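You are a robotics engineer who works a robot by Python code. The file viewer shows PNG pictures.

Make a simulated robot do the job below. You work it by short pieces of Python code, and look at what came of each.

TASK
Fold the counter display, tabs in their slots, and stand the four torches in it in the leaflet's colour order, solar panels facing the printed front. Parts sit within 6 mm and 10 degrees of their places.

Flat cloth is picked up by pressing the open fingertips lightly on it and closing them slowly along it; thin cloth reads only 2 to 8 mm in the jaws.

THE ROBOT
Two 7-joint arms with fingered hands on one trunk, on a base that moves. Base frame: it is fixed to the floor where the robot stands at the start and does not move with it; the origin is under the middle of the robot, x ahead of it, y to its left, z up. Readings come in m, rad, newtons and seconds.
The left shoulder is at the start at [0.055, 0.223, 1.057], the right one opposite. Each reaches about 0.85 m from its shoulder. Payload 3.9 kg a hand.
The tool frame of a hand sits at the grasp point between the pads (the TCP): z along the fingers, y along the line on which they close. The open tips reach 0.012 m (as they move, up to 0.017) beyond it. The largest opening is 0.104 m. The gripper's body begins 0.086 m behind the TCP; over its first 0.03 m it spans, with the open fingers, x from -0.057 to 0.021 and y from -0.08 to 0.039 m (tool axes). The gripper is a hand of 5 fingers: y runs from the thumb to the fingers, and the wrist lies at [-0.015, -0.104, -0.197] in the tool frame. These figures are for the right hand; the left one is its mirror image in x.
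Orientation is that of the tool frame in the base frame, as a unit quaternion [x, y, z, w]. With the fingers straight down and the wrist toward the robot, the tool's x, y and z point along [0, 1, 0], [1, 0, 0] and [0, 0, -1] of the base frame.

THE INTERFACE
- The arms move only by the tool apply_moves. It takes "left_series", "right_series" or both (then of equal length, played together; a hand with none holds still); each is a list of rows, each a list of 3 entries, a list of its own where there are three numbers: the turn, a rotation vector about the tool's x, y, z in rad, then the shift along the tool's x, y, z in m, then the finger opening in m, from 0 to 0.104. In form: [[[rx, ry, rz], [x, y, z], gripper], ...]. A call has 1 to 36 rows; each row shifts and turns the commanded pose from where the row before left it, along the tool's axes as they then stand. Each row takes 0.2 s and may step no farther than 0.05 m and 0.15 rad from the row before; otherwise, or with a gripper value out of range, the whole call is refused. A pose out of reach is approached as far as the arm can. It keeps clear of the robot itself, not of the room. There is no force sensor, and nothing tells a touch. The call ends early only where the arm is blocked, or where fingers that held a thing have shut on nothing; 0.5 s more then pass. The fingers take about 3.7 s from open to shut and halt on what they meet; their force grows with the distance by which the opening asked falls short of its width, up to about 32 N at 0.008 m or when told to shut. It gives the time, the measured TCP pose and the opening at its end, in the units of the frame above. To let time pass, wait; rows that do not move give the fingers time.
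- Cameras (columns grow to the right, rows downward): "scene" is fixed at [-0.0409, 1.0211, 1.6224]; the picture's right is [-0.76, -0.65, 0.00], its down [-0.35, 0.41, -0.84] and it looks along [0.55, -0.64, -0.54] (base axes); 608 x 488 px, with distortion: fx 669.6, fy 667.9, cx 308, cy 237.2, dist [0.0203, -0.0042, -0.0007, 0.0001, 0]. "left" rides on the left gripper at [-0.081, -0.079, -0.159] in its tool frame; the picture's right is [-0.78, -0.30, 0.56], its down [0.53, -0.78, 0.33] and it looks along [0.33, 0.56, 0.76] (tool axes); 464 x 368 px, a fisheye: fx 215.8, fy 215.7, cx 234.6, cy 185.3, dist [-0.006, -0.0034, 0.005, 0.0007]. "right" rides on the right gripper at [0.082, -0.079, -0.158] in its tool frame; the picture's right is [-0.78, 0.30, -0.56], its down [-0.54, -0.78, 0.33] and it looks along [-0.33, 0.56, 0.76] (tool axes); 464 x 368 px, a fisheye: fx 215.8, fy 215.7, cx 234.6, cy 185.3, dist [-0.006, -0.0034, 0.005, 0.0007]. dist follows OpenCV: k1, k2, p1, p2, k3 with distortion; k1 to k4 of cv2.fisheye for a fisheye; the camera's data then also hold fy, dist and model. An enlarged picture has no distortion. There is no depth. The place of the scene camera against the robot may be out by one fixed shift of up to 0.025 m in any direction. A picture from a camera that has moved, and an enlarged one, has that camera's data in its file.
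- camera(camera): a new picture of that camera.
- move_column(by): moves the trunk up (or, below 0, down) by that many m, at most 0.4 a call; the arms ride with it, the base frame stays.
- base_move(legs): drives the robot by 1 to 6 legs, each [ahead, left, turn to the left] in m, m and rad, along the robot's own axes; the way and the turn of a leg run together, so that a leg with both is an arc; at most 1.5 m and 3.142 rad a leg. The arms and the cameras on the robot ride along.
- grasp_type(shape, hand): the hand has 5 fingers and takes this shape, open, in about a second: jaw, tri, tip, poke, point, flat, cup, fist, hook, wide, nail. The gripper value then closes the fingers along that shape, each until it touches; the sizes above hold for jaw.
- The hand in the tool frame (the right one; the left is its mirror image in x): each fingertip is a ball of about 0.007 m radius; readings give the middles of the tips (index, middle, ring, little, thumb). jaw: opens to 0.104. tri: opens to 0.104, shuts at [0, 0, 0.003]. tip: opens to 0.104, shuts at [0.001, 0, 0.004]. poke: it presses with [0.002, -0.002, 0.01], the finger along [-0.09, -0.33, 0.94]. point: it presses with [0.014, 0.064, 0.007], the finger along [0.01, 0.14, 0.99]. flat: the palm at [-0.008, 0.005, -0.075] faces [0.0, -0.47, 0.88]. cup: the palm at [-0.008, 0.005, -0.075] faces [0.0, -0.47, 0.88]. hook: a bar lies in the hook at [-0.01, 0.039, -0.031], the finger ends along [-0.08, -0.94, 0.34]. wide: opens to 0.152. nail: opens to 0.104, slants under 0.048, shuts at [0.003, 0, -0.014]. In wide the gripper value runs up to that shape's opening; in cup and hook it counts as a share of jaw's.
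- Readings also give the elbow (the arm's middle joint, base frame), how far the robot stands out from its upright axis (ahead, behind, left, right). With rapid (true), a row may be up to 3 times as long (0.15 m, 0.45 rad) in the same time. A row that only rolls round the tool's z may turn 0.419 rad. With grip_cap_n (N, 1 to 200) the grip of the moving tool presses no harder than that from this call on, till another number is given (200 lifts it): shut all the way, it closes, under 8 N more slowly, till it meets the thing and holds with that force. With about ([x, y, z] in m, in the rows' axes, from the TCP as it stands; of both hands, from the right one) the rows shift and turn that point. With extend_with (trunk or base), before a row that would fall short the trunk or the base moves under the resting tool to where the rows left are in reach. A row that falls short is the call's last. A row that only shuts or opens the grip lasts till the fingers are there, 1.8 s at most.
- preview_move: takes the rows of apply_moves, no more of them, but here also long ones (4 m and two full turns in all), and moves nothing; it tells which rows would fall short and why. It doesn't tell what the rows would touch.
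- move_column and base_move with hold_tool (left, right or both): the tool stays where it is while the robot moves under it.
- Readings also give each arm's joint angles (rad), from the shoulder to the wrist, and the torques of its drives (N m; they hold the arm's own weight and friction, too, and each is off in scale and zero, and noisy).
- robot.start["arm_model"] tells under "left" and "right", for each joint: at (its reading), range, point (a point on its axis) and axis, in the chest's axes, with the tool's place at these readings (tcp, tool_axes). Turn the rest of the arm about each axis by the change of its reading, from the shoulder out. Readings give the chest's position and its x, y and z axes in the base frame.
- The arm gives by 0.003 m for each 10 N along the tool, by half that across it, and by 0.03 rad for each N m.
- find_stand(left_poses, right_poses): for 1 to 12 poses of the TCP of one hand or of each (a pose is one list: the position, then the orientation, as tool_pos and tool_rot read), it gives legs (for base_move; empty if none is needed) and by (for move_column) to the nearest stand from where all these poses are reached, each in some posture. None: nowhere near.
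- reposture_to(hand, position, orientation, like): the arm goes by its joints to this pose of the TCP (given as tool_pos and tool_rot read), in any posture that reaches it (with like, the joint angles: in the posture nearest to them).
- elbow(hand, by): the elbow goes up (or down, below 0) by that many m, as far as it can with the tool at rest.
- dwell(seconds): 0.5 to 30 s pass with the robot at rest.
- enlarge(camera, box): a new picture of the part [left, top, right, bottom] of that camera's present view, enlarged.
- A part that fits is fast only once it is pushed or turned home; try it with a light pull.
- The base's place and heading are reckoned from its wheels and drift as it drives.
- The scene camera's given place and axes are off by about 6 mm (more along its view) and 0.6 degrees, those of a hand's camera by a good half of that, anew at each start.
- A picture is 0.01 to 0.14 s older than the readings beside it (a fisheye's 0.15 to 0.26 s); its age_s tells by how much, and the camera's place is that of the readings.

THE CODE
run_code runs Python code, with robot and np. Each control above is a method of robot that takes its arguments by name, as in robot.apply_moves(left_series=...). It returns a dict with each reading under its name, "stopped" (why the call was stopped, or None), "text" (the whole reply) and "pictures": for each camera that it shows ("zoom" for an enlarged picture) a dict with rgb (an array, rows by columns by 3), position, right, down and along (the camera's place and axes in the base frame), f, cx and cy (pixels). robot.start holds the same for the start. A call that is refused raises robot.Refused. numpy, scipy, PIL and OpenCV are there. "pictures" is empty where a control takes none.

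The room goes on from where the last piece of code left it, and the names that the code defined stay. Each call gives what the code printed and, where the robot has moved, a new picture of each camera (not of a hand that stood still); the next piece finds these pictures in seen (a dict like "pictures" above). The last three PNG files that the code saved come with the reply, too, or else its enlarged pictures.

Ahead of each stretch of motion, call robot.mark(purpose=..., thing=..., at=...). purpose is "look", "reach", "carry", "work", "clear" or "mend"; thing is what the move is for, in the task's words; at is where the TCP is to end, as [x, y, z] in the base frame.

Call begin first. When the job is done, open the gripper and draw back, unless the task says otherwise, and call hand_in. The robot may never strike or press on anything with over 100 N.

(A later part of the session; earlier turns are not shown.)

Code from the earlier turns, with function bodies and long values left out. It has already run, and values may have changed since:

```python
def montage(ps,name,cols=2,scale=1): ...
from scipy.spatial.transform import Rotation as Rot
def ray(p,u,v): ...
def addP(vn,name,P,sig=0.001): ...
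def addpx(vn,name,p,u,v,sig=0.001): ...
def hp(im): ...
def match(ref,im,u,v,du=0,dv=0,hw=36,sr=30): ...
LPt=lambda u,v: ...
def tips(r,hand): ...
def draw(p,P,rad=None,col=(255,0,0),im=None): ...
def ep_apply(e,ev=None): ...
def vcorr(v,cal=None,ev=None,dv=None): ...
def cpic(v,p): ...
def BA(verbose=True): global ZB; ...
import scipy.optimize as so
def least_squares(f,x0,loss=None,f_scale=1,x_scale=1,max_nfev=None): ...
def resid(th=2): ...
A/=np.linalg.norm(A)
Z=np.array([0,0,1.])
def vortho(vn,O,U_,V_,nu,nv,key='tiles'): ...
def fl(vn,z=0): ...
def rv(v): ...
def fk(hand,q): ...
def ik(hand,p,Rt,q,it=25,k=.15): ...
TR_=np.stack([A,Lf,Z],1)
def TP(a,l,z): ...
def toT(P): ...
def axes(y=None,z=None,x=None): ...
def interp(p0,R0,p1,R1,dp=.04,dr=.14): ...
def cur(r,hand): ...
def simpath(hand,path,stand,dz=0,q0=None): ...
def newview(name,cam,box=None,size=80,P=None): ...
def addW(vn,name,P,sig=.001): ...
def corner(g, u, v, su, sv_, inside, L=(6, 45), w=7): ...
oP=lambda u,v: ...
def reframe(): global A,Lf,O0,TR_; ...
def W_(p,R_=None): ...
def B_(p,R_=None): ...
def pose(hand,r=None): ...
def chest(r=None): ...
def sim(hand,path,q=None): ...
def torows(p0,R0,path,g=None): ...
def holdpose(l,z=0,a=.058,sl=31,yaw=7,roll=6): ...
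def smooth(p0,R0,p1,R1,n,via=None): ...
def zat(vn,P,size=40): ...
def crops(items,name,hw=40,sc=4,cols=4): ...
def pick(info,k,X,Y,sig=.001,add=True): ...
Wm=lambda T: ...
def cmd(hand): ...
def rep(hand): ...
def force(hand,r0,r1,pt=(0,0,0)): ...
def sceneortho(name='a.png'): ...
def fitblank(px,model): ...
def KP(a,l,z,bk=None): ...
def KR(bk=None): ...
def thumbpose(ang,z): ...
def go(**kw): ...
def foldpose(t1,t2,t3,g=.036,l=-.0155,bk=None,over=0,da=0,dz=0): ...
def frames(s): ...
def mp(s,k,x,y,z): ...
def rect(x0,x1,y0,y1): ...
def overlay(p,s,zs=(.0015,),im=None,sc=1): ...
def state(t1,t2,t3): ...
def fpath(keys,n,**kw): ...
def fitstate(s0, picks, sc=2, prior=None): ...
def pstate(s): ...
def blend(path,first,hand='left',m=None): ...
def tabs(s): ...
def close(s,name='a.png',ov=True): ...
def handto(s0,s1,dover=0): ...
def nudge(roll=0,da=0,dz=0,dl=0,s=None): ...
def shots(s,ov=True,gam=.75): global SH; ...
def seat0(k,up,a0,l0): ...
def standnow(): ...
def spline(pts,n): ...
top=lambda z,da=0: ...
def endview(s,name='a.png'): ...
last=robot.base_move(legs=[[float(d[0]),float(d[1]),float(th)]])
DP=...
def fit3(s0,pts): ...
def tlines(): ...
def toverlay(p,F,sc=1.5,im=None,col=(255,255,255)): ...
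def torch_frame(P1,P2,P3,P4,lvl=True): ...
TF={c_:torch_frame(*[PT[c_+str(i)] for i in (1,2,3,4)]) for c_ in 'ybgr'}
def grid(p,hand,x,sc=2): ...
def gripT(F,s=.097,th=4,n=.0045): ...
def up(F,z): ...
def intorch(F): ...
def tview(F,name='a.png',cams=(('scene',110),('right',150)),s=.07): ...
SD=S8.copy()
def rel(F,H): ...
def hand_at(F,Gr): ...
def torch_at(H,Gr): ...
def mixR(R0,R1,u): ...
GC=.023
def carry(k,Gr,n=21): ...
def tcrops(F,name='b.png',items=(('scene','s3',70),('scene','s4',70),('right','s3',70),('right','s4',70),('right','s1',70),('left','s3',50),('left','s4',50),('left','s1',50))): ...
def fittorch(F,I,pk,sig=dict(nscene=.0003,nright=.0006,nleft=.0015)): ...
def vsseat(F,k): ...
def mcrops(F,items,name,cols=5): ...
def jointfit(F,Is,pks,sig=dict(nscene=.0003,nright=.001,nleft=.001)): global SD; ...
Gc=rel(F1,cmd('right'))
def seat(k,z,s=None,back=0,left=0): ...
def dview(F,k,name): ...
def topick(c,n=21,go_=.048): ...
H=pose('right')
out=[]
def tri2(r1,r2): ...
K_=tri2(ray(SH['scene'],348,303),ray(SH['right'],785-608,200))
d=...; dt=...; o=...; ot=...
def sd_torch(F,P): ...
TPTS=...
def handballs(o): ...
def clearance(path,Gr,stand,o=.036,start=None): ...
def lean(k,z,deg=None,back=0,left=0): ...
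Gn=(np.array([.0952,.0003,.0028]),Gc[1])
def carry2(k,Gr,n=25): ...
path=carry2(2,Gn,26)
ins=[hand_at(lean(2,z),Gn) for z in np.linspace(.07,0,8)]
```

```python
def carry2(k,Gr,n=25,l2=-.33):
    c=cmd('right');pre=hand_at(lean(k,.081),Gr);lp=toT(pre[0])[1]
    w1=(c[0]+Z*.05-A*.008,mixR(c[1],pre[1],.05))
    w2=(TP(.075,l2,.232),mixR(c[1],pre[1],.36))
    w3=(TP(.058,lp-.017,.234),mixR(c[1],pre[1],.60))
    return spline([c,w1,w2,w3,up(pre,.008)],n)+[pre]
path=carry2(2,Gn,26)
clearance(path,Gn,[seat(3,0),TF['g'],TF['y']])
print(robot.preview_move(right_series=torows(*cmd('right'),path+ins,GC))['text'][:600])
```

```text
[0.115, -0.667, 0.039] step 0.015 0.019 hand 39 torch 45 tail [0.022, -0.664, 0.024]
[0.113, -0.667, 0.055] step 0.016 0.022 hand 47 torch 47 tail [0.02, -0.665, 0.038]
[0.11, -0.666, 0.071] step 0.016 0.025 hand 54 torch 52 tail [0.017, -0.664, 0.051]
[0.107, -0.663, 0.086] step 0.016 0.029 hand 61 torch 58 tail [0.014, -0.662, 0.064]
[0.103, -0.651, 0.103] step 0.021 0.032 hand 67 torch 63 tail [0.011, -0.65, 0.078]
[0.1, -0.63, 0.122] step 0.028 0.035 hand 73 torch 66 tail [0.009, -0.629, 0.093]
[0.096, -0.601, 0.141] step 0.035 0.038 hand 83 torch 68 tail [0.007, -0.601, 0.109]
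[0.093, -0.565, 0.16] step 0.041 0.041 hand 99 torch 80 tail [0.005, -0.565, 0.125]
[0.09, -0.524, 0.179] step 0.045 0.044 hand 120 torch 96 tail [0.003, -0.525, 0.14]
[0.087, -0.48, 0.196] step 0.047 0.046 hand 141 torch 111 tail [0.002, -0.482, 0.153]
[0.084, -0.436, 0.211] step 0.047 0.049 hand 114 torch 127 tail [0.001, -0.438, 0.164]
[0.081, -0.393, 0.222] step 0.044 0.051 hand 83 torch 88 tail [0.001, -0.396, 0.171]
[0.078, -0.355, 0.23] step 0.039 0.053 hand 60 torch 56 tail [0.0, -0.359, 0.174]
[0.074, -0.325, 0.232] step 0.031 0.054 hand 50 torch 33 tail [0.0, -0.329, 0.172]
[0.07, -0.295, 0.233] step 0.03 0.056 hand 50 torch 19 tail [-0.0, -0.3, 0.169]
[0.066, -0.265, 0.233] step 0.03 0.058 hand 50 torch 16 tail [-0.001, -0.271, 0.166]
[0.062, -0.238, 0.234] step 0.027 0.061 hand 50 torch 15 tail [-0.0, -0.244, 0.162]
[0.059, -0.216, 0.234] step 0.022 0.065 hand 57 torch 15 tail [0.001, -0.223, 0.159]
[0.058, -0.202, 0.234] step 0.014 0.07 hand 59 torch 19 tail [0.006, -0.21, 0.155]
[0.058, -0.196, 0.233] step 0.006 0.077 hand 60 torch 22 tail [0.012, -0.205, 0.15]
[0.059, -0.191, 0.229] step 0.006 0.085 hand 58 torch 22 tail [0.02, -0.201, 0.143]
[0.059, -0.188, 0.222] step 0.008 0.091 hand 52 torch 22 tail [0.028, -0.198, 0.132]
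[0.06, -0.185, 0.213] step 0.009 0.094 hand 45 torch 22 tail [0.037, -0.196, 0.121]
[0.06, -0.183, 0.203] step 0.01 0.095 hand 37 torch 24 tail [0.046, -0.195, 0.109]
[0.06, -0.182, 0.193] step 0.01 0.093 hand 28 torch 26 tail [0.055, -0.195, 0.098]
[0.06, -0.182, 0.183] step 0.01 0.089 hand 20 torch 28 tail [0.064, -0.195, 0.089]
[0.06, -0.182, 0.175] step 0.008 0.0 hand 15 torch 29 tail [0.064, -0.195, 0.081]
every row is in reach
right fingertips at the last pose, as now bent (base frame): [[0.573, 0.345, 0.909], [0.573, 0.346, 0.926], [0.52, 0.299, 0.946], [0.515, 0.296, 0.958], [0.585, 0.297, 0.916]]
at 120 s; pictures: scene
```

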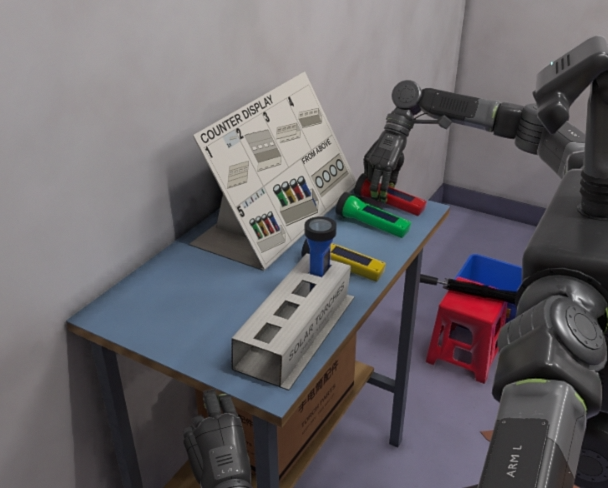

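```python
robot.mark(purpose='carry',thing='red torch',at=B_(hand_at(seat(2,0),Gn)[0]).tolist())
go(right=path,gr=GC)
F0=torch_at(cmd('right'),Gn)
tview(F0,'a.png',cams=(('scene',120),('right',170)),s=.05)
newview('nleft','left')
I1=mcrops(F0,[('scene','s3',70),('scene','s4',70),('right','s3',70),('right','s4',70),('right','s1',70),('left','s3',50),('left','s4',50),('left','s1',50),('scene','FL2',70),('scene','BL2',70),('scene','FL1',70),('scene','BR1',70),('right','D0',70),('right','D6',70),('left','D6',50)],'b.png')
```

```text
left t=126.2 T[0.0303 0.1087 0.0284] w=0.0589 err mm [0. 0. 0.] deg [0. 0. 0.]
   q [-0.796, 1.379, 0.49, 1.74, 0.347, 0.787, 0.876] tq [4.27, 5.56, 8.89, 2.99, 0.57, 1.22, -0.05]
   tips [[-0.009, 0.0367, 0.0038], [0.0092, 0.0367, 0.0044], [0.0261, -0.0071, -0.0551], [0.0372, -0.0088, -0.0615], [-0.0003, -0.0382, 0.0028]]
right t=126.2 T[ 0.0592 -0.1805  0.1741] w=0.0316 err mm [-0.9  1.2 -1. ] deg [0.14 0.09 0.12]
   q [1.819, 0.307, -1.71, 2.243, 0.094, -1.229, 0.042] tq [13.45, -0.99, 7.33, -0.32, -1.25, -0.03, -0.18]
   tips [[0.0097, 0.0243, 0.0036], [-0.0089, 0.0263, 0.0032], [-0.0247, -0.0055, -0.0653], [-0.0371, -0.0044, -0.071], [-0.0014, -0.0254, 0.0039]]
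at 126 s; pictures: scene, right, a.png, b.png
```

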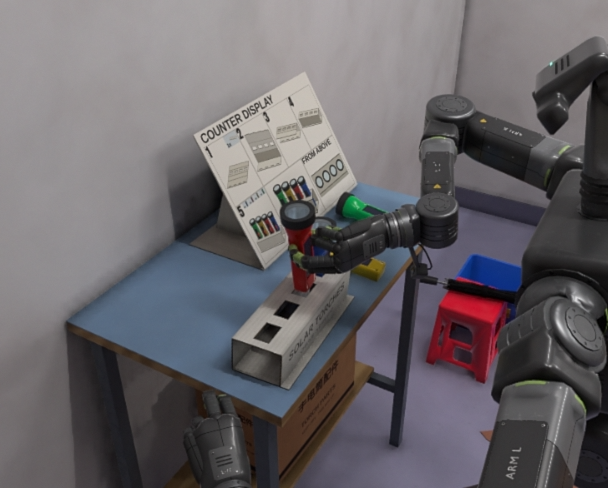

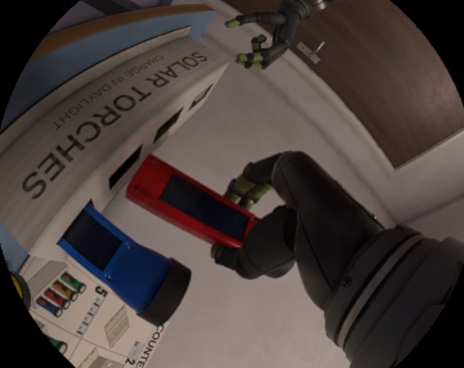

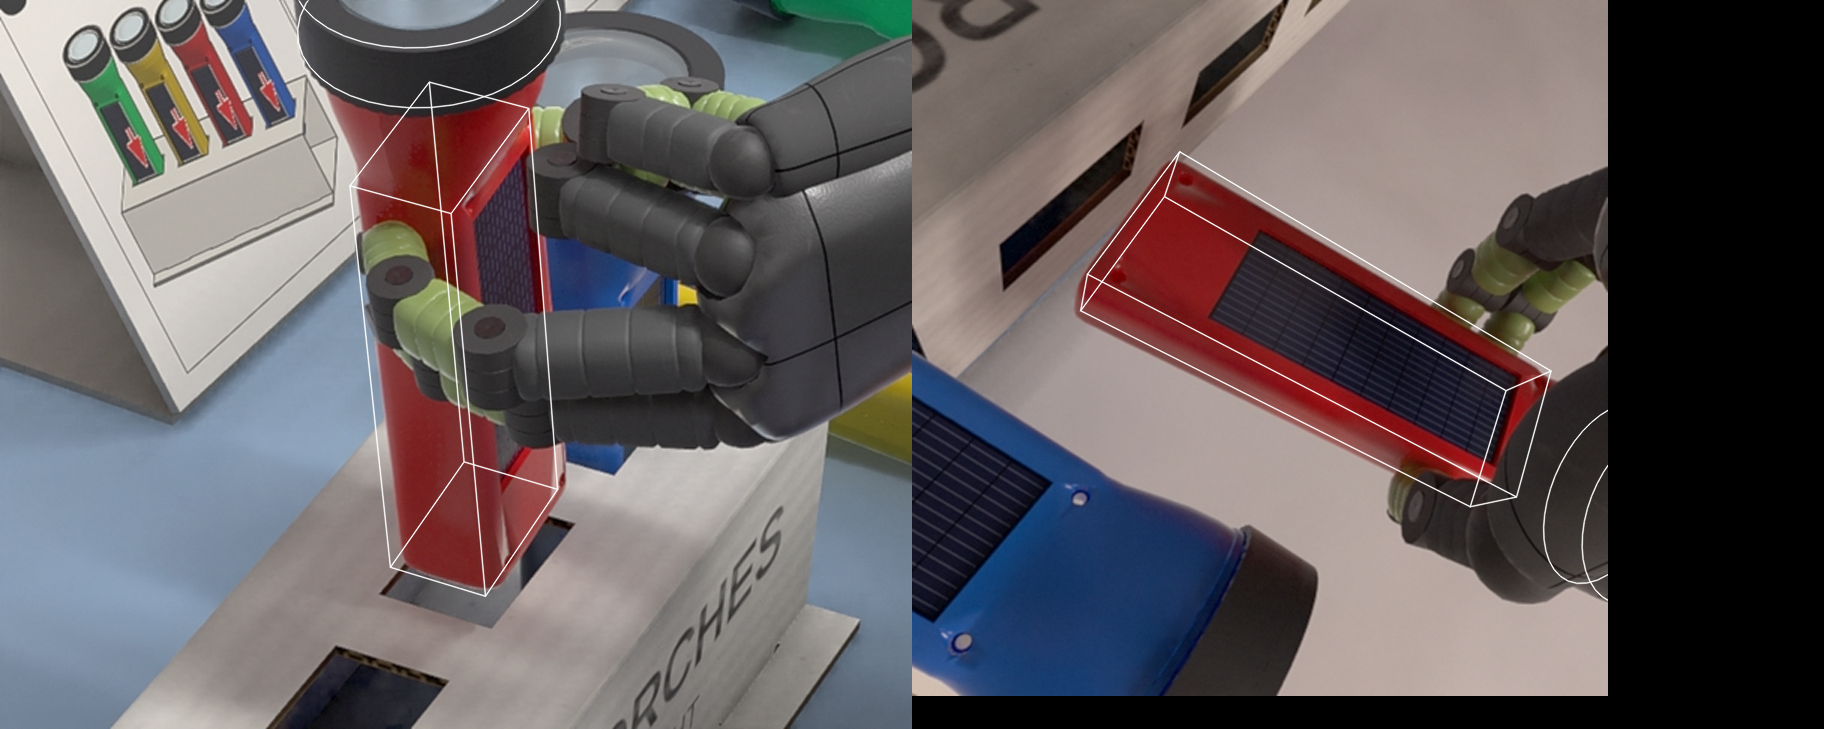

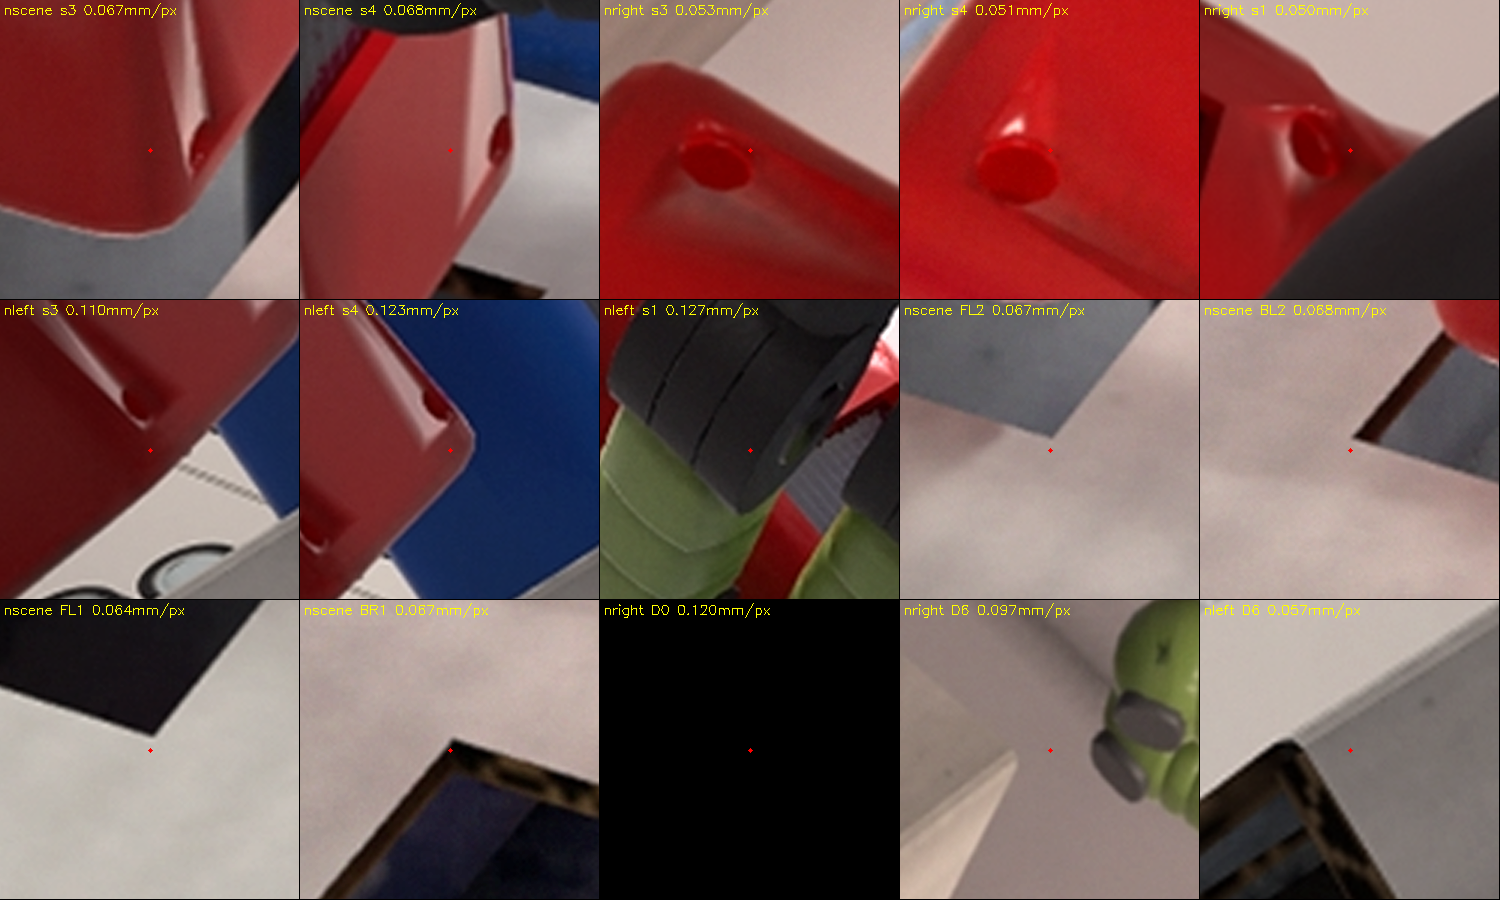

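```python
I2=mcrops(F0,[('right','FL2',90),('right','FR2',90),('right','BL2',90),('right','BR2',90),('right','FR1',90),('right','BR1',90),('right','FL1',90),('scene','FR2',70)],'b.png',cols=4)
```

```text
at 126 s; pictures: b.png
```

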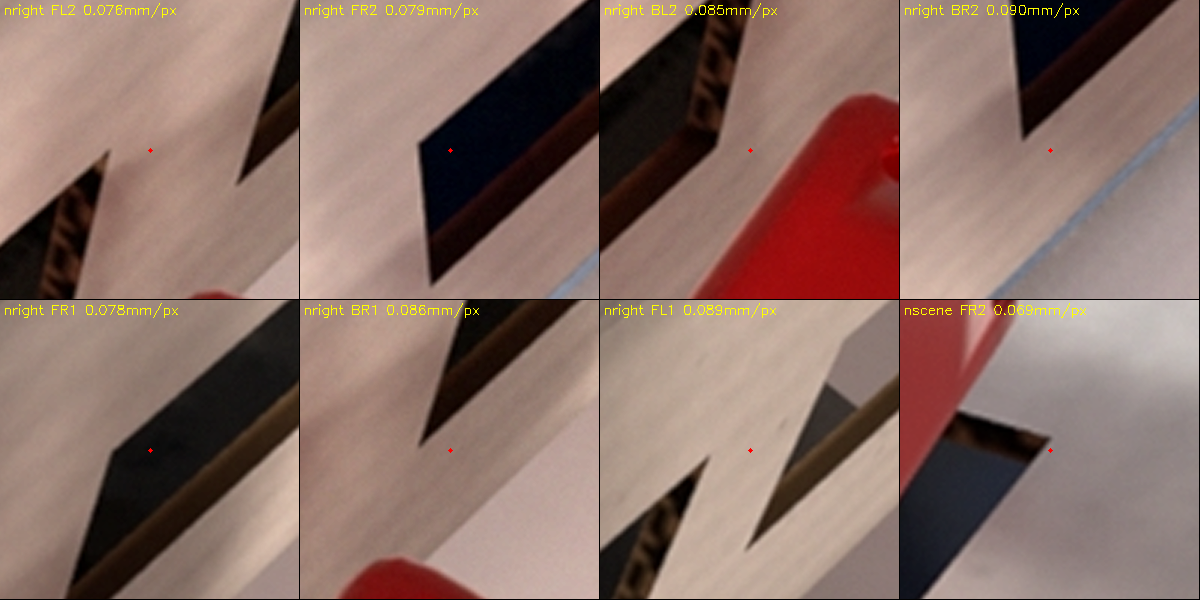

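```python
SDold=SD.copy()
F1=jointfit(F0,[I1,I2],[{0:(202,143),1:(499,140),2:(714,160),3:(1017,170),4:(1314,142),5:(139,403),6:(436,403),8:(1053,437),9:(1352,438),10:(153,737),11:(452,738),13:(1016,752),14:(1296,745)},
 {0:(110,149),1:(418,144),2:(717,147),3:(1023,141),4:(112,453),5:(418,448),6:(710,455),7:(1051,438)}])
vsseat(F1,2);vsseat(lean(2,.081),2)
print(SD-SDold)
```

```text
res/sig [2.7 2.9 1.1 1.5 0.  0.3 0.4 1.3 1.  1.1 1.  1.2 0.3 1.1 1.5 0.1 1.  0.2 0.5 1.9 1.2] sd [0.3 0.3 0.2]
right cam [-3.9  0.3  1.8] [ 0.   -0.26 -0.4 ] display [ 0.4 -0.7 -1.2]
tail vs hole middle (back,left,up) mm [-2.9  0.4 82.4] turn about (back,left,up) deg [-8.7  0.4  0.3]
tail vs hole middle (back,left,up) mm [-0.   1.7 80.9] turn about (back,left,up) deg [-8.  0.  0.]
[ 0.0004 -0.0007 -0.0012  0.      0.      0.      0.      0.      0.    ]
at 126 s; pictures: none, as the robot has not moved
```

```python
Gcb=Gc;Gc=rel(F1,cmd('right'))
r0=last
go(right=[hand_at(lean(2,z),Gc) for z in (.079,.074,.068,.061)],gr=GC)
F0=torch_at(cmd('right'),Gc)
tview(F0,'a.png',cams=(('scene',100),('right',170)),s=.05)
print(force('right',r0,last))
```

```text
left t=127.4 T[0.0302 0.1086 0.0284] w=0.0589 err mm [0. 0. 0.] deg [0. 0. 0.]
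   q [-0.796, 1.379, 0.49, 1.74, 0.347, 0.787, 0.874] tq [4.7, 5.52, 8.19, 2.65, 0.61, 1.3, -0.02]
   tips [[-0.009, 0.0367, 0.0038], [0.0092, 0.0367, 0.0044], [0.0261, -0.0071, -0.0551], [0.0372, -0.0088, -0.0615], [-0.0003, -0.0382, 0.0028]]
right t=127.4 T[ 0.0615 -0.1841  0.1537] w=0.0315 err mm [-1.1  0.1 -0.3] deg [-0.05  0.23 -0.07]
   q [1.759, 0.314, -1.744, 2.238, 0.007, -1.232, 0.059] tq [14.06, -0.44, 7.67, 0.55, -1.22, -0.01, -0.16]
   tips [[0.0097, 0.0243, 0.0036], [-0.0089, 0.0263, 0.0032], [-0.0247, -0.0055, -0.0653], [-0.0371, -0.0044, -0.071], [-0.0014, -0.0254, 0.0039]]
[ 2.4581  1.4928 -0.5998]
at 127 s; pictures: scene, right, a.png
```

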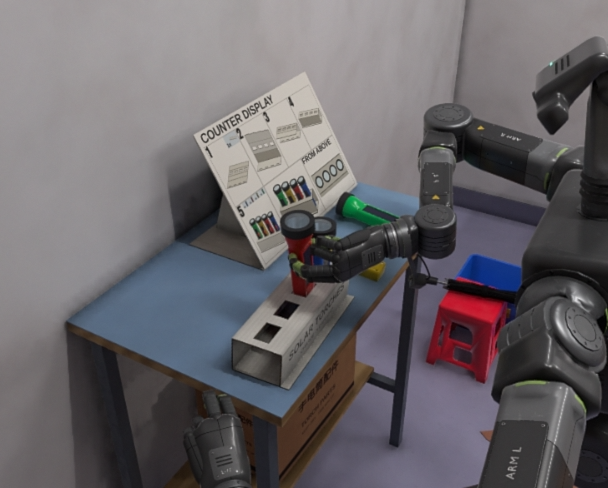

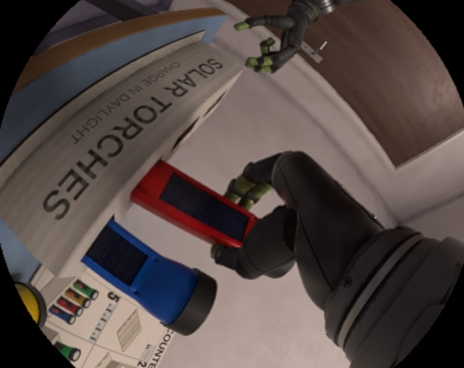

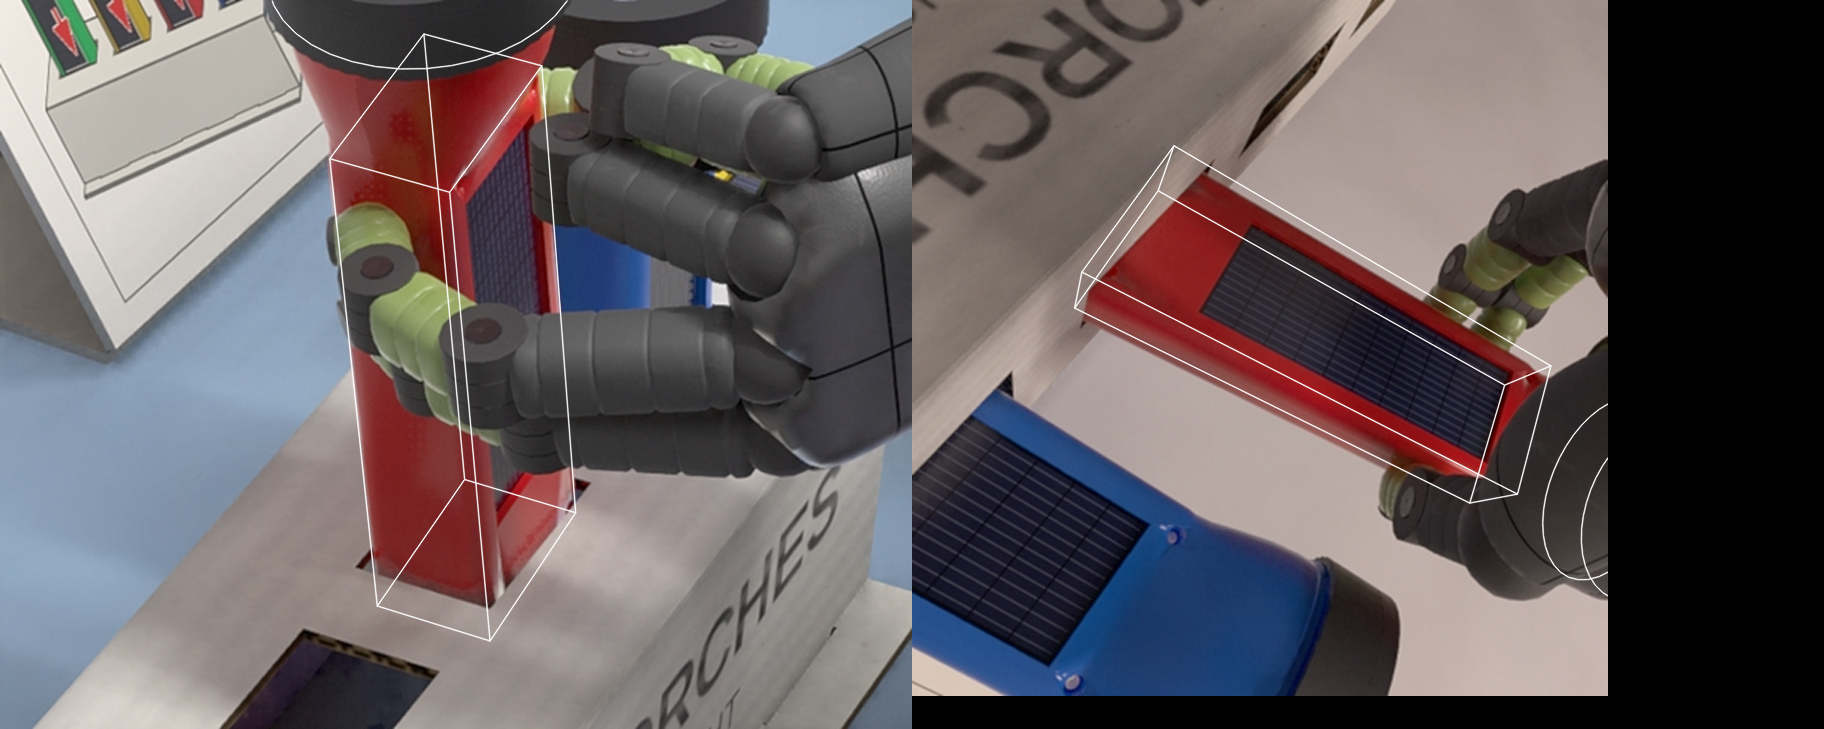

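```python
zs=[.052,.043,.034,.026,.018,.011,.005,.0015,-.0005]
r0=last
go(right=[hand_at(lean(2,z,back=np.interp(z,[.0,.05],[.002,.001]),left=.0003),Gc) for z in zs],gr=GC)
F0=torch_at(cmd('right'),Gc)
dview(None,2,'a.png')
tview(F0,'b.png',cams=(('scene',130),('right',190)),s=.11)
print(force('right',r0,last))
```

```text
left t=129.5 T[0.0286 0.109  0.0283] w=0.0589 err mm [0. 0. 0.] deg [0. 0. 0.]
   q [-0.792, 1.382, 0.482, 1.737, 0.353, 0.789, 0.869] tq [4.9, 6.05, 8.43, 3.0, 0.58, 1.2, -0.1]
   tips [[-0.009, 0.0367, 0.0038], [0.0092, 0.0367, 0.0044], [0.0261, -0.0071, -0.0551], [0.0372, -0.0088, -0.0615], [-0.0003, -0.0382, 0.0028]]
right t=129.5 T[ 0.064  -0.1955  0.0956] w=0.0316 err mm [-1.3  0.2  2.1] deg [ 0.   -0.41 -0.11]
   q [1.546, 0.372, -1.829, 2.196, -0.354, -1.18, 0.209] tq [11.76, -0.53, 5.01, 1.3, -0.09, -0.12, 0.0]
   tips [[0.008, 0.0241, 0.0046], [-0.01, 0.0258, 0.0043], [-0.0247, -0.0055, -0.0653], [-0.0371, -0.0044, -0.071], [-0.0014, -0.0254, 0.0039]]
[4.1238 3.8477 4.4755]
at 130 s; pictures: scene, right, a.png, b.png
```

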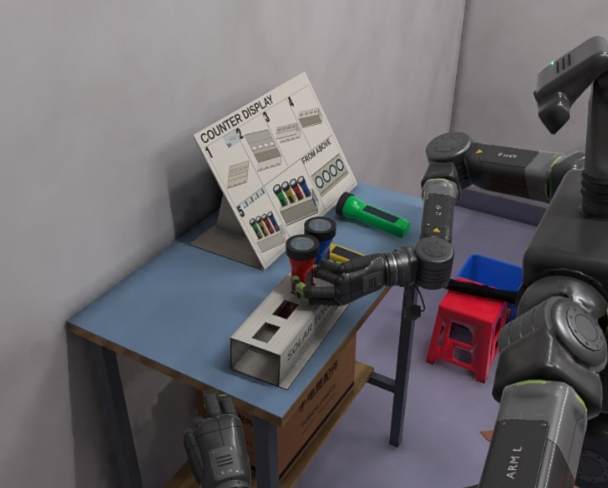

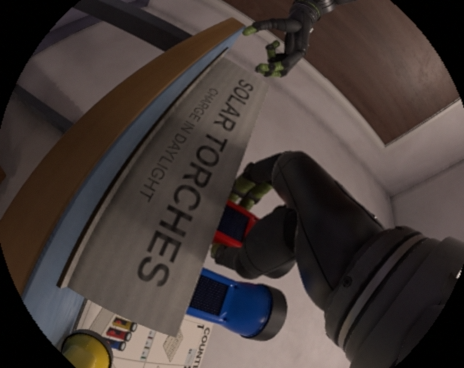

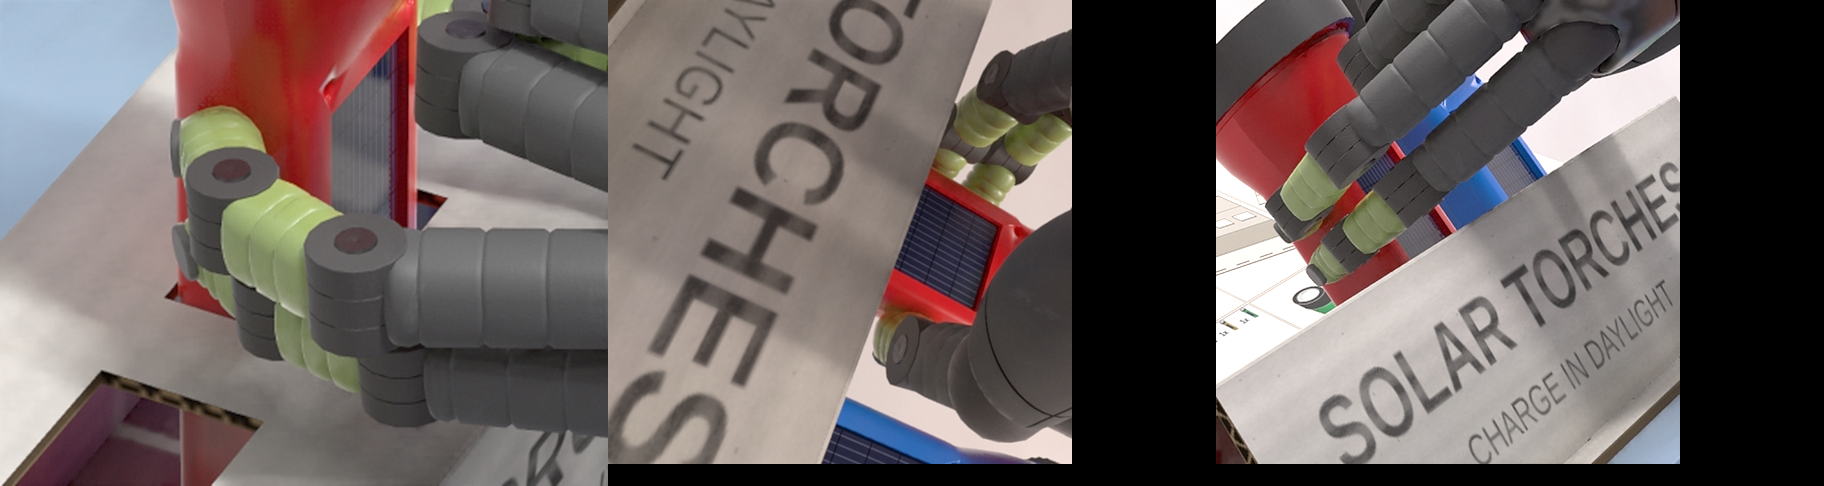

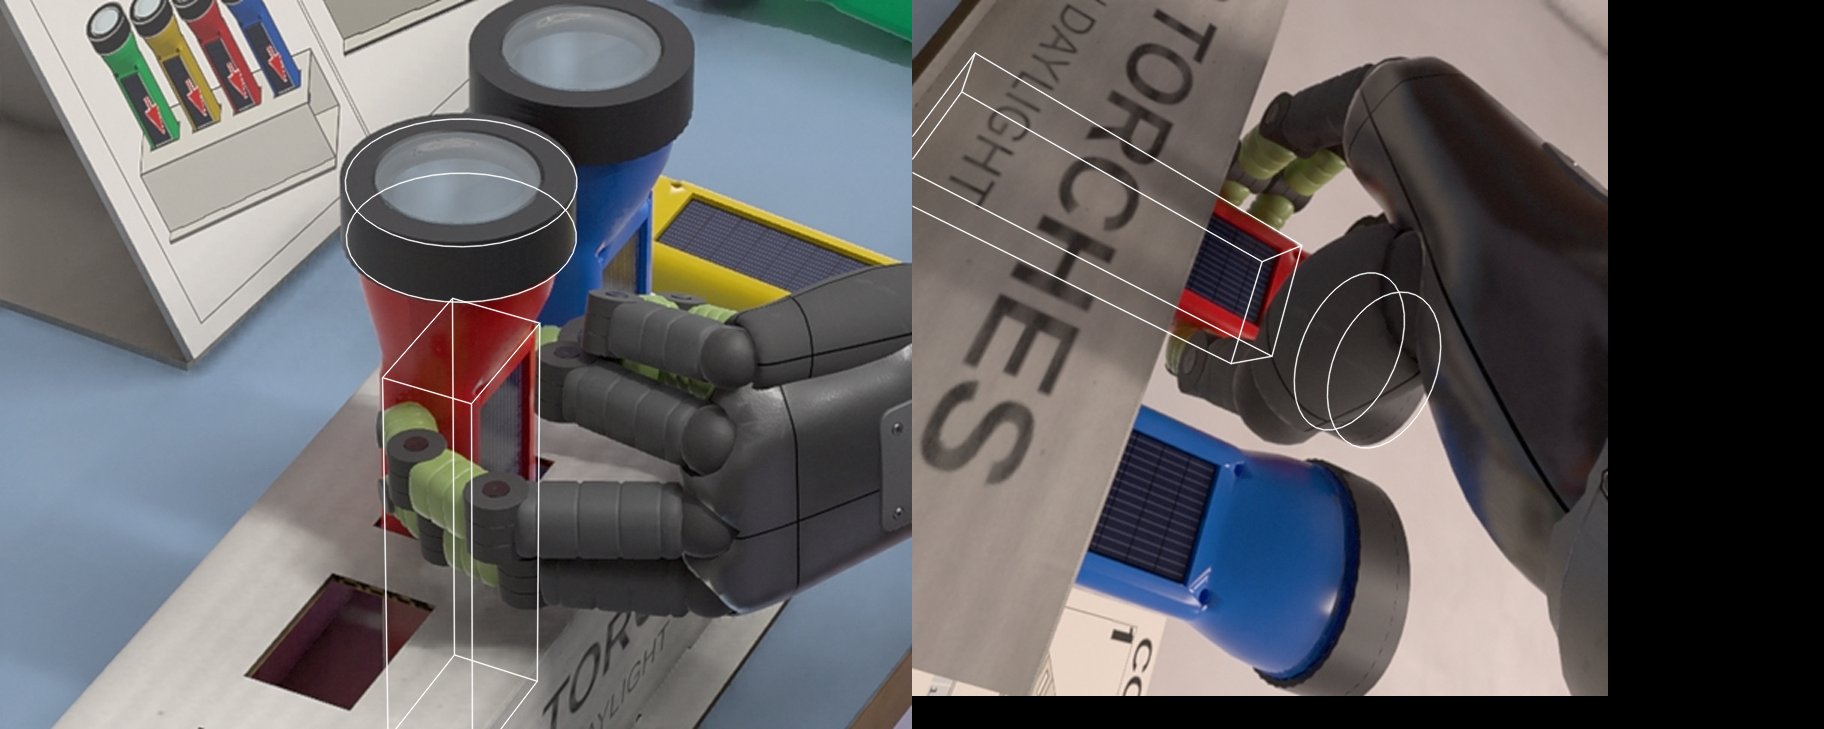

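```python
I1=mcrops(F0,[('scene','FL0',70),('scene','BL0',70),('scene','FL1',70),('scene','BR1',70),('scene','BL2',70),('scene','FR2',70),('scene','D4',70),('scene','D5',70),('scene','D6',70),('scene','D7',70)],'a.png')
print(SD)
```

```text
[-0.0025 -0.0338  0.0626  0.0002  0.0008  0.001   1.6362  1.5045  1.6562]
at 130 s; pictures: a.png
```

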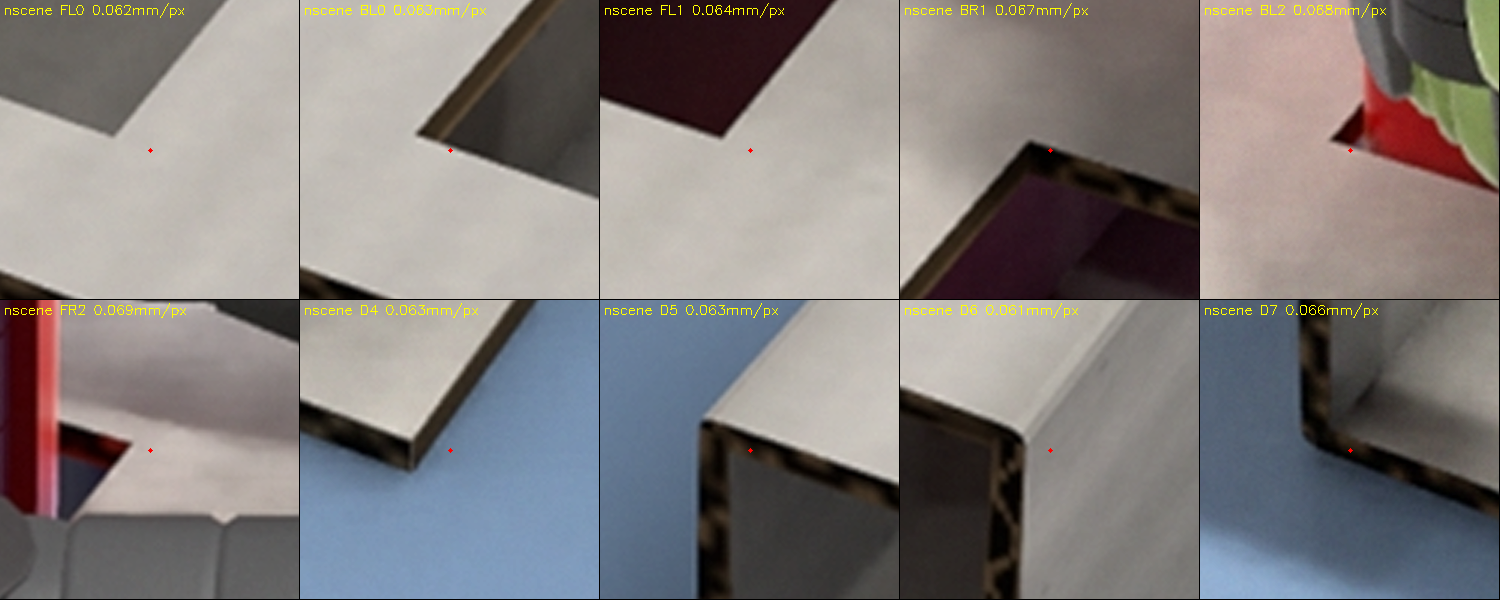

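```python
def dfit(I,pk):
    global SD
    R_=[(pick(I,k,X,Y,add=False),I[k][1]) for k,(X,Y) in pk.items()]
    def f(x):
        s=SD.copy();s[:3]+=x;return np.concatenate([((mp(s,*DP[n])-o)/np.linalg.norm(mp(s,*DP[n])-o)-d)*1000 for (o,d),n in R_])
    r_=so.least_squares(f,np.zeros(3),x_scale=.001);SD=SD.copy();SD[:3]+=r_.x;print('display moved',(r_.x*1000).round(1),'res',np.linalg.norm(r_.fun.reshape(-1,3),axis=1).round(2))
dfit(I1,{0:(115,136),1:(416,133),2:(723,138),3:(1030,141),4:(1331,140),5:(132,443),6:(412,440)})
vsseat(F0,2)
def topick(c,n=24,o0=.047):
    c0=cmd('right');g=gripT(TF[c]);Ad=(TR_@rv([0,0,SD[2]]))[:,0];l0=toT(c0[0])[1];lg=toT(g[0])[1]
    w1=(c0[0]-Ad*.045+Z*.004,c0[1])
    w2=(TP(-.003,l0-.05,.15),mixR(c0[1],g[1],.42))
    w3=(TP(.02,-.335,.15),mixR(c0[1],g[1],.8))
    P_=spline([c0,w1,w2,w3,up(g,.065),g],n)
    return [(p,R_,o0+(.058-o0)*min(1,max(0,(i-6)/3))) for i,(p,R_) in enumerate(P_)],g
path,g=topick('y',24)
clearance(path,None,[seat(3,0),seat(2,0)])
print(robot.preview_move(right_series=torows(*cmd('right'),path,.058))['text'][:600])
```

```text
display moved [ 2.6  0.2 -6.7] res [0.01 0.12 0.08 0.1  0.03 0.08 0.13]
tail vs hole middle (back,left,up) mm [ 0.5  0.6 -0.5] turn about (back,left,up) deg [-0.  -0.   0.4]
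[0.045, -0.196, 0.094] step 0.021 0.0 hand 0 torch 9000 tail None
[0.026, -0.196, 0.096] step 0.019 0.0 hand 6 torch 9000 tail None
[0.018, -0.2, 0.099] step 0.009 0.004 hand 20 torch 9000 tail None
[0.014, -0.205, 0.105] step 0.009 0.039 hand 25 torch 9000 tail None
[0.009, -0.211, 0.114] step 0.012 0.076 hand 25 torch 9000 tail None
[0.006, -0.218, 0.125] step 0.013 0.106 hand 24 torch 9000 tail None
[0.002, -0.226, 0.136] step 0.014 0.125 hand 23 torch 9000 tail None
[-0.0, -0.234, 0.145] step 0.013 0.129 hand 23 torch 9000 tail None
[-0.003, -0.244, 0.15] step 0.011 0.116 hand 23 torch 9000 tail None
[-0.004, -0.255, 0.15] step 0.012 0.099 hand 26 torch 9000 tail None
[-0.003, -0.27, 0.15] step 0.015 0.1 hand 30 torch 9000 tail None
[0.0, -0.287, 0.15] step 0.017 0.1 hand 25 torch 9000 tail None
[0.005, -0.304, 0.15] step 0.018 0.096 hand 19 torch 9000 tail None
[0.011, -0.319, 0.15] step 0.017 0.089 hand 17 torch 9000 tail None
[0.018, -0.333, 0.15] step 0.015 0.079 hand 16 torch 9000 tail None
[0.029, -0.344, 0.148] step 0.015 0.073 hand 15 torch 9000 tail None
[0.046, -0.356, 0.14] step 0.022 0.076 hand 12 torch 9000 tail None
[0.064, -0.367, 0.129] step 0.025 0.069 hand 11 torch 9000 tail None
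[0.081, -0.376, 0.115] step 0.023 0.053 hand 17 torch 9000 tail None
[0.091, -0.382, 0.1] step 0.019 0.032 hand 28 torch 9000 tail None
[0.094, -0.383, 0.086] step 0.015 0.007 hand 36 torch 9000 tail None
[0.094, -0.383, 0.067] step 0.019 0.0 hand 41 torch 9000 tail None
[0.094, -0.383, 0.046] step 0.021 0.0 hand 41 torch 9000 tail None
[0.094, -0.383, 0.025] step 0.021 0.0 hand 41 torch 9000 tail None
every row is in reach
right fingertips at the last pose, as now bent (base frame): [[0.629, 0.166, 0.842], [0.646, 0.171, 0.843], [0.666, 0.144, 0.912], [0.678, 0.147, 0.919], [0.65, 0.119, 0.844]]
at 130 s; pictures: scene
```

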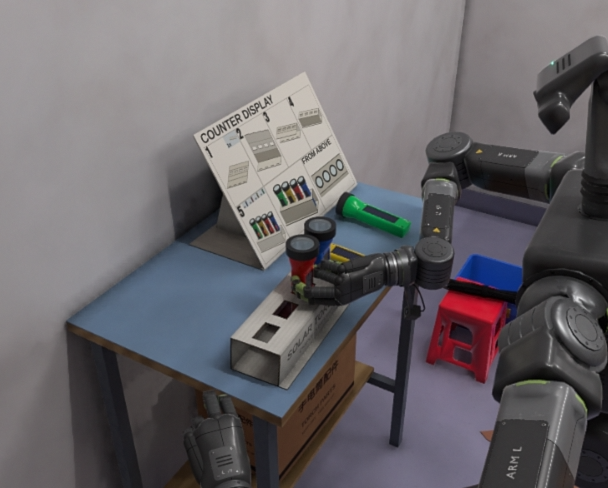

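```python
def topick(c,n=24,o0=.045):
    c0=cmd('right');g=gripT(TF[c]);Ad=(TR_@rv([0,0,SD[2]]))[:,0];l0=toT(c0[0])[1];lg=toT(g[0])[1]
    w1=(c0[0]-Ad*.047+Z*.004,c0[1])
    w2=(TP(-.008,l0-.05,.15),mixR(c0[1],g[1],.42))
    w3=(TP(.015,-.352,.155),mixR(c0[1],g[1],.78))
    P_=spline([c0,w1,w2,w3,up(g,.065),g],n)
    return [(p,R_,o0+(.058-o0)*min(1,max(0,(i-6)/3))) for i,(p,R_) in enumerate(P_)],g
path,g=topick('y',24)
print(robot.preview_move(right_series=torows(*cmd('right'),path,.058))['text'][:200])
robot.mark(purpose='clear',thing='red torch',at=B_(path[2][0]).tolist())
go(right=[cmd('right')],gr=.045)
dview(None,2,'a.png')
clearance(path[14:21],None,[seat(3,0),seat(2,0)],start=path[13])
```

```text
every row is in reach
right fingertips at the last pose, as now bent (base frame): [[0.629, 0.166, 0.842], [0.646, 0.171, 0.843], [0.666, 0.144, 0.912], [0.677, 0.147, 0.919], [0.65, 0.12, 0.844]]
left t=131.1 T[0.029  0.1088 0.0281] w=0.0589 err mm [0. 0. 0.] deg [0. 0. 0.]
   q [-0.792, 1.382, 0.483, 1.737, 0.353, 0.789, 0.871] tq [4.74, 5.51, 8.59, 2.59, 0.59, 1.22, -0.04]
   tips [[-0.009, 0.0367, 0.0038], [0.0092, 0.0367, 0.0044], [0.0261, -0.0071, -0.0551], [0.0372, -0.0088, -0.0615], [-0.0003, -0.0382, 0.0028]]
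right t=131.1 T[ 0.0652 -0.1959  0.0927] w=0.0456 err mm [-0.1 -0.2 -0.8] deg [-0.22 -0.16 -0.03]
   q [1.545, 0.372, -1.833, 2.194, -0.354, -1.18, 0.209] tq [13.6, -2.15, 6.7, 2.07, -0.94, -0.07, -0.16]
   tips [[0.0079, 0.0299, 0.0039], [-0.0088, 0.0299, 0.004], [-0.0244, -0.0073, -0.0574], [-0.0365, -0.0071, -0.0622], [-0.0002, -0.0309, 0.0029]]
[0.013, -0.35, 0.155] step 0.015 0.077 hand 31 torch 9000 tail None
[0.025, -0.358, 0.153] step 0.014 0.076 hand 29 torch 9000 tail None
[0.043, -0.366, 0.145] step 0.021 0.081 hand 23 torch 9000 tail None
[0.062, -0.373, 0.132] step 0.024 0.075 hand 20 torch 9000 tail None
[0.08, -0.379, 0.117] step 0.023 0.06 hand 22 torch 9000 tail None
[0.091, -0.382, 0.102] step 0.02 0.037 hand 29 torch 9000 tail None
[0.094, -0.383, 0.086] step 0.016 0.009 hand 36 torch 9000 tail None
at 131 s; pictures: scene, right, a.png
```

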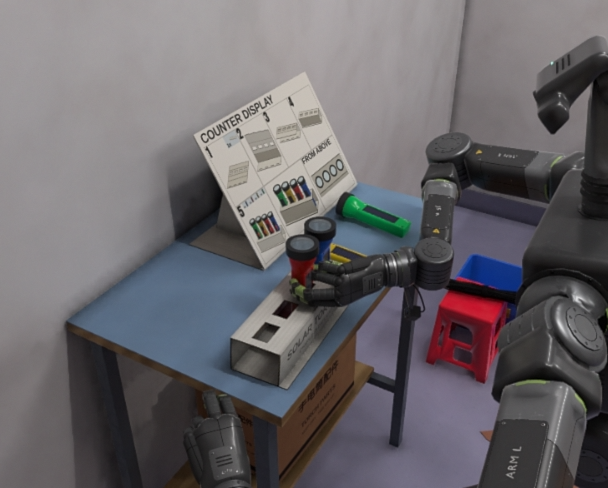

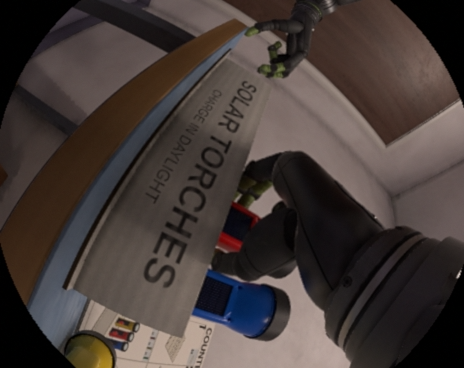

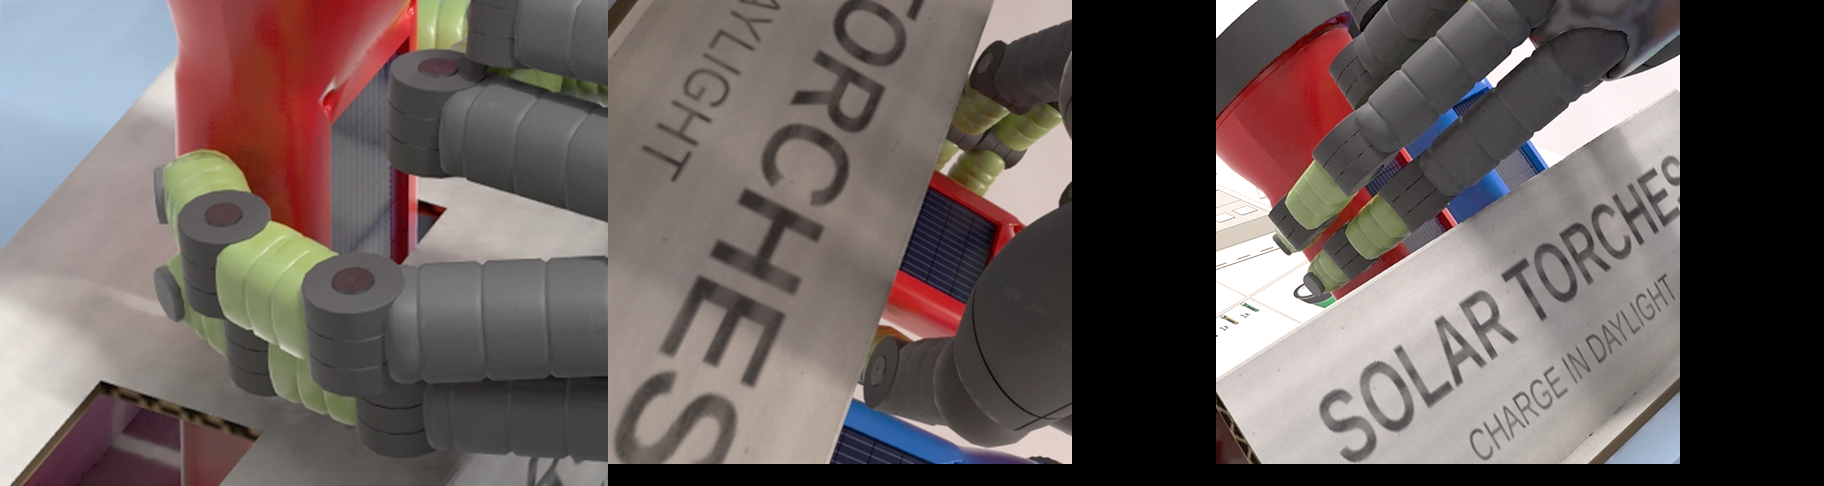

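```python
c0=cmd('right');Ad=(TR_@rv([0,0,SD[2]]))[:,0]
ok=go(right=[(c0[0]-Ad*d+Z*d*.1,c0[1]) for d in (.012,.030,.046)],gr=.045,show=False)
if ok is not False:
    robot.mark(purpose='reach',thing='yellow torch',at=B_(g[0]).tolist())
    go(right=path[3:],gr=.058)
tview(TF['y'],'a.png',cams=(('scene',130),('right',200)),s=.08)
intorch(TF['y'])
```

```text
left t=136.8 T[0.0291 0.109  0.0281] w=0.0589 err mm [0. 0. 0.] deg [0. 0. 0.]
   q [-0.787, 1.386, 0.469, 1.731, 0.361, 0.794, 0.862] tq [4.19, 5.49, 8.35, 2.29, 0.53, 1.32, -0.05]
   tips [[-0.009, 0.0367, 0.0038], [0.0092, 0.0367, 0.0044], [0.0261, -0.0071, -0.0551], [0.0372, -0.0088, -0.0615], [-0.0003, -0.0382, 0.0028]]
right t=136.8 T[ 0.0936 -0.3837  0.0238] w=0.0571 err mm [-0.  -0.8 -0.8] deg [ 0.12 -0.06  0.17]
   q [1.559, 0.73, -1.374, 1.602, 1.892, -1.175, -0.841] tq [16.0, 0.2, 7.9, 1.42, 0.48, 0.67, -0.22]
   tips [[0.0083, 0.0364, 0.004], [-0.0088, 0.0361, 0.0043], [-0.0248, -0.0071, -0.0547], [-0.0367, -0.0097, -0.0621], [-0.0004, -0.0364, 0.0019]]
tips in torch frame [[88.2, 35.6, 0.4], [105.2, 35.4, -1.1], [97.2, -37.2, 1.7]]
at 137 s; pictures: scene, right, a.png
```

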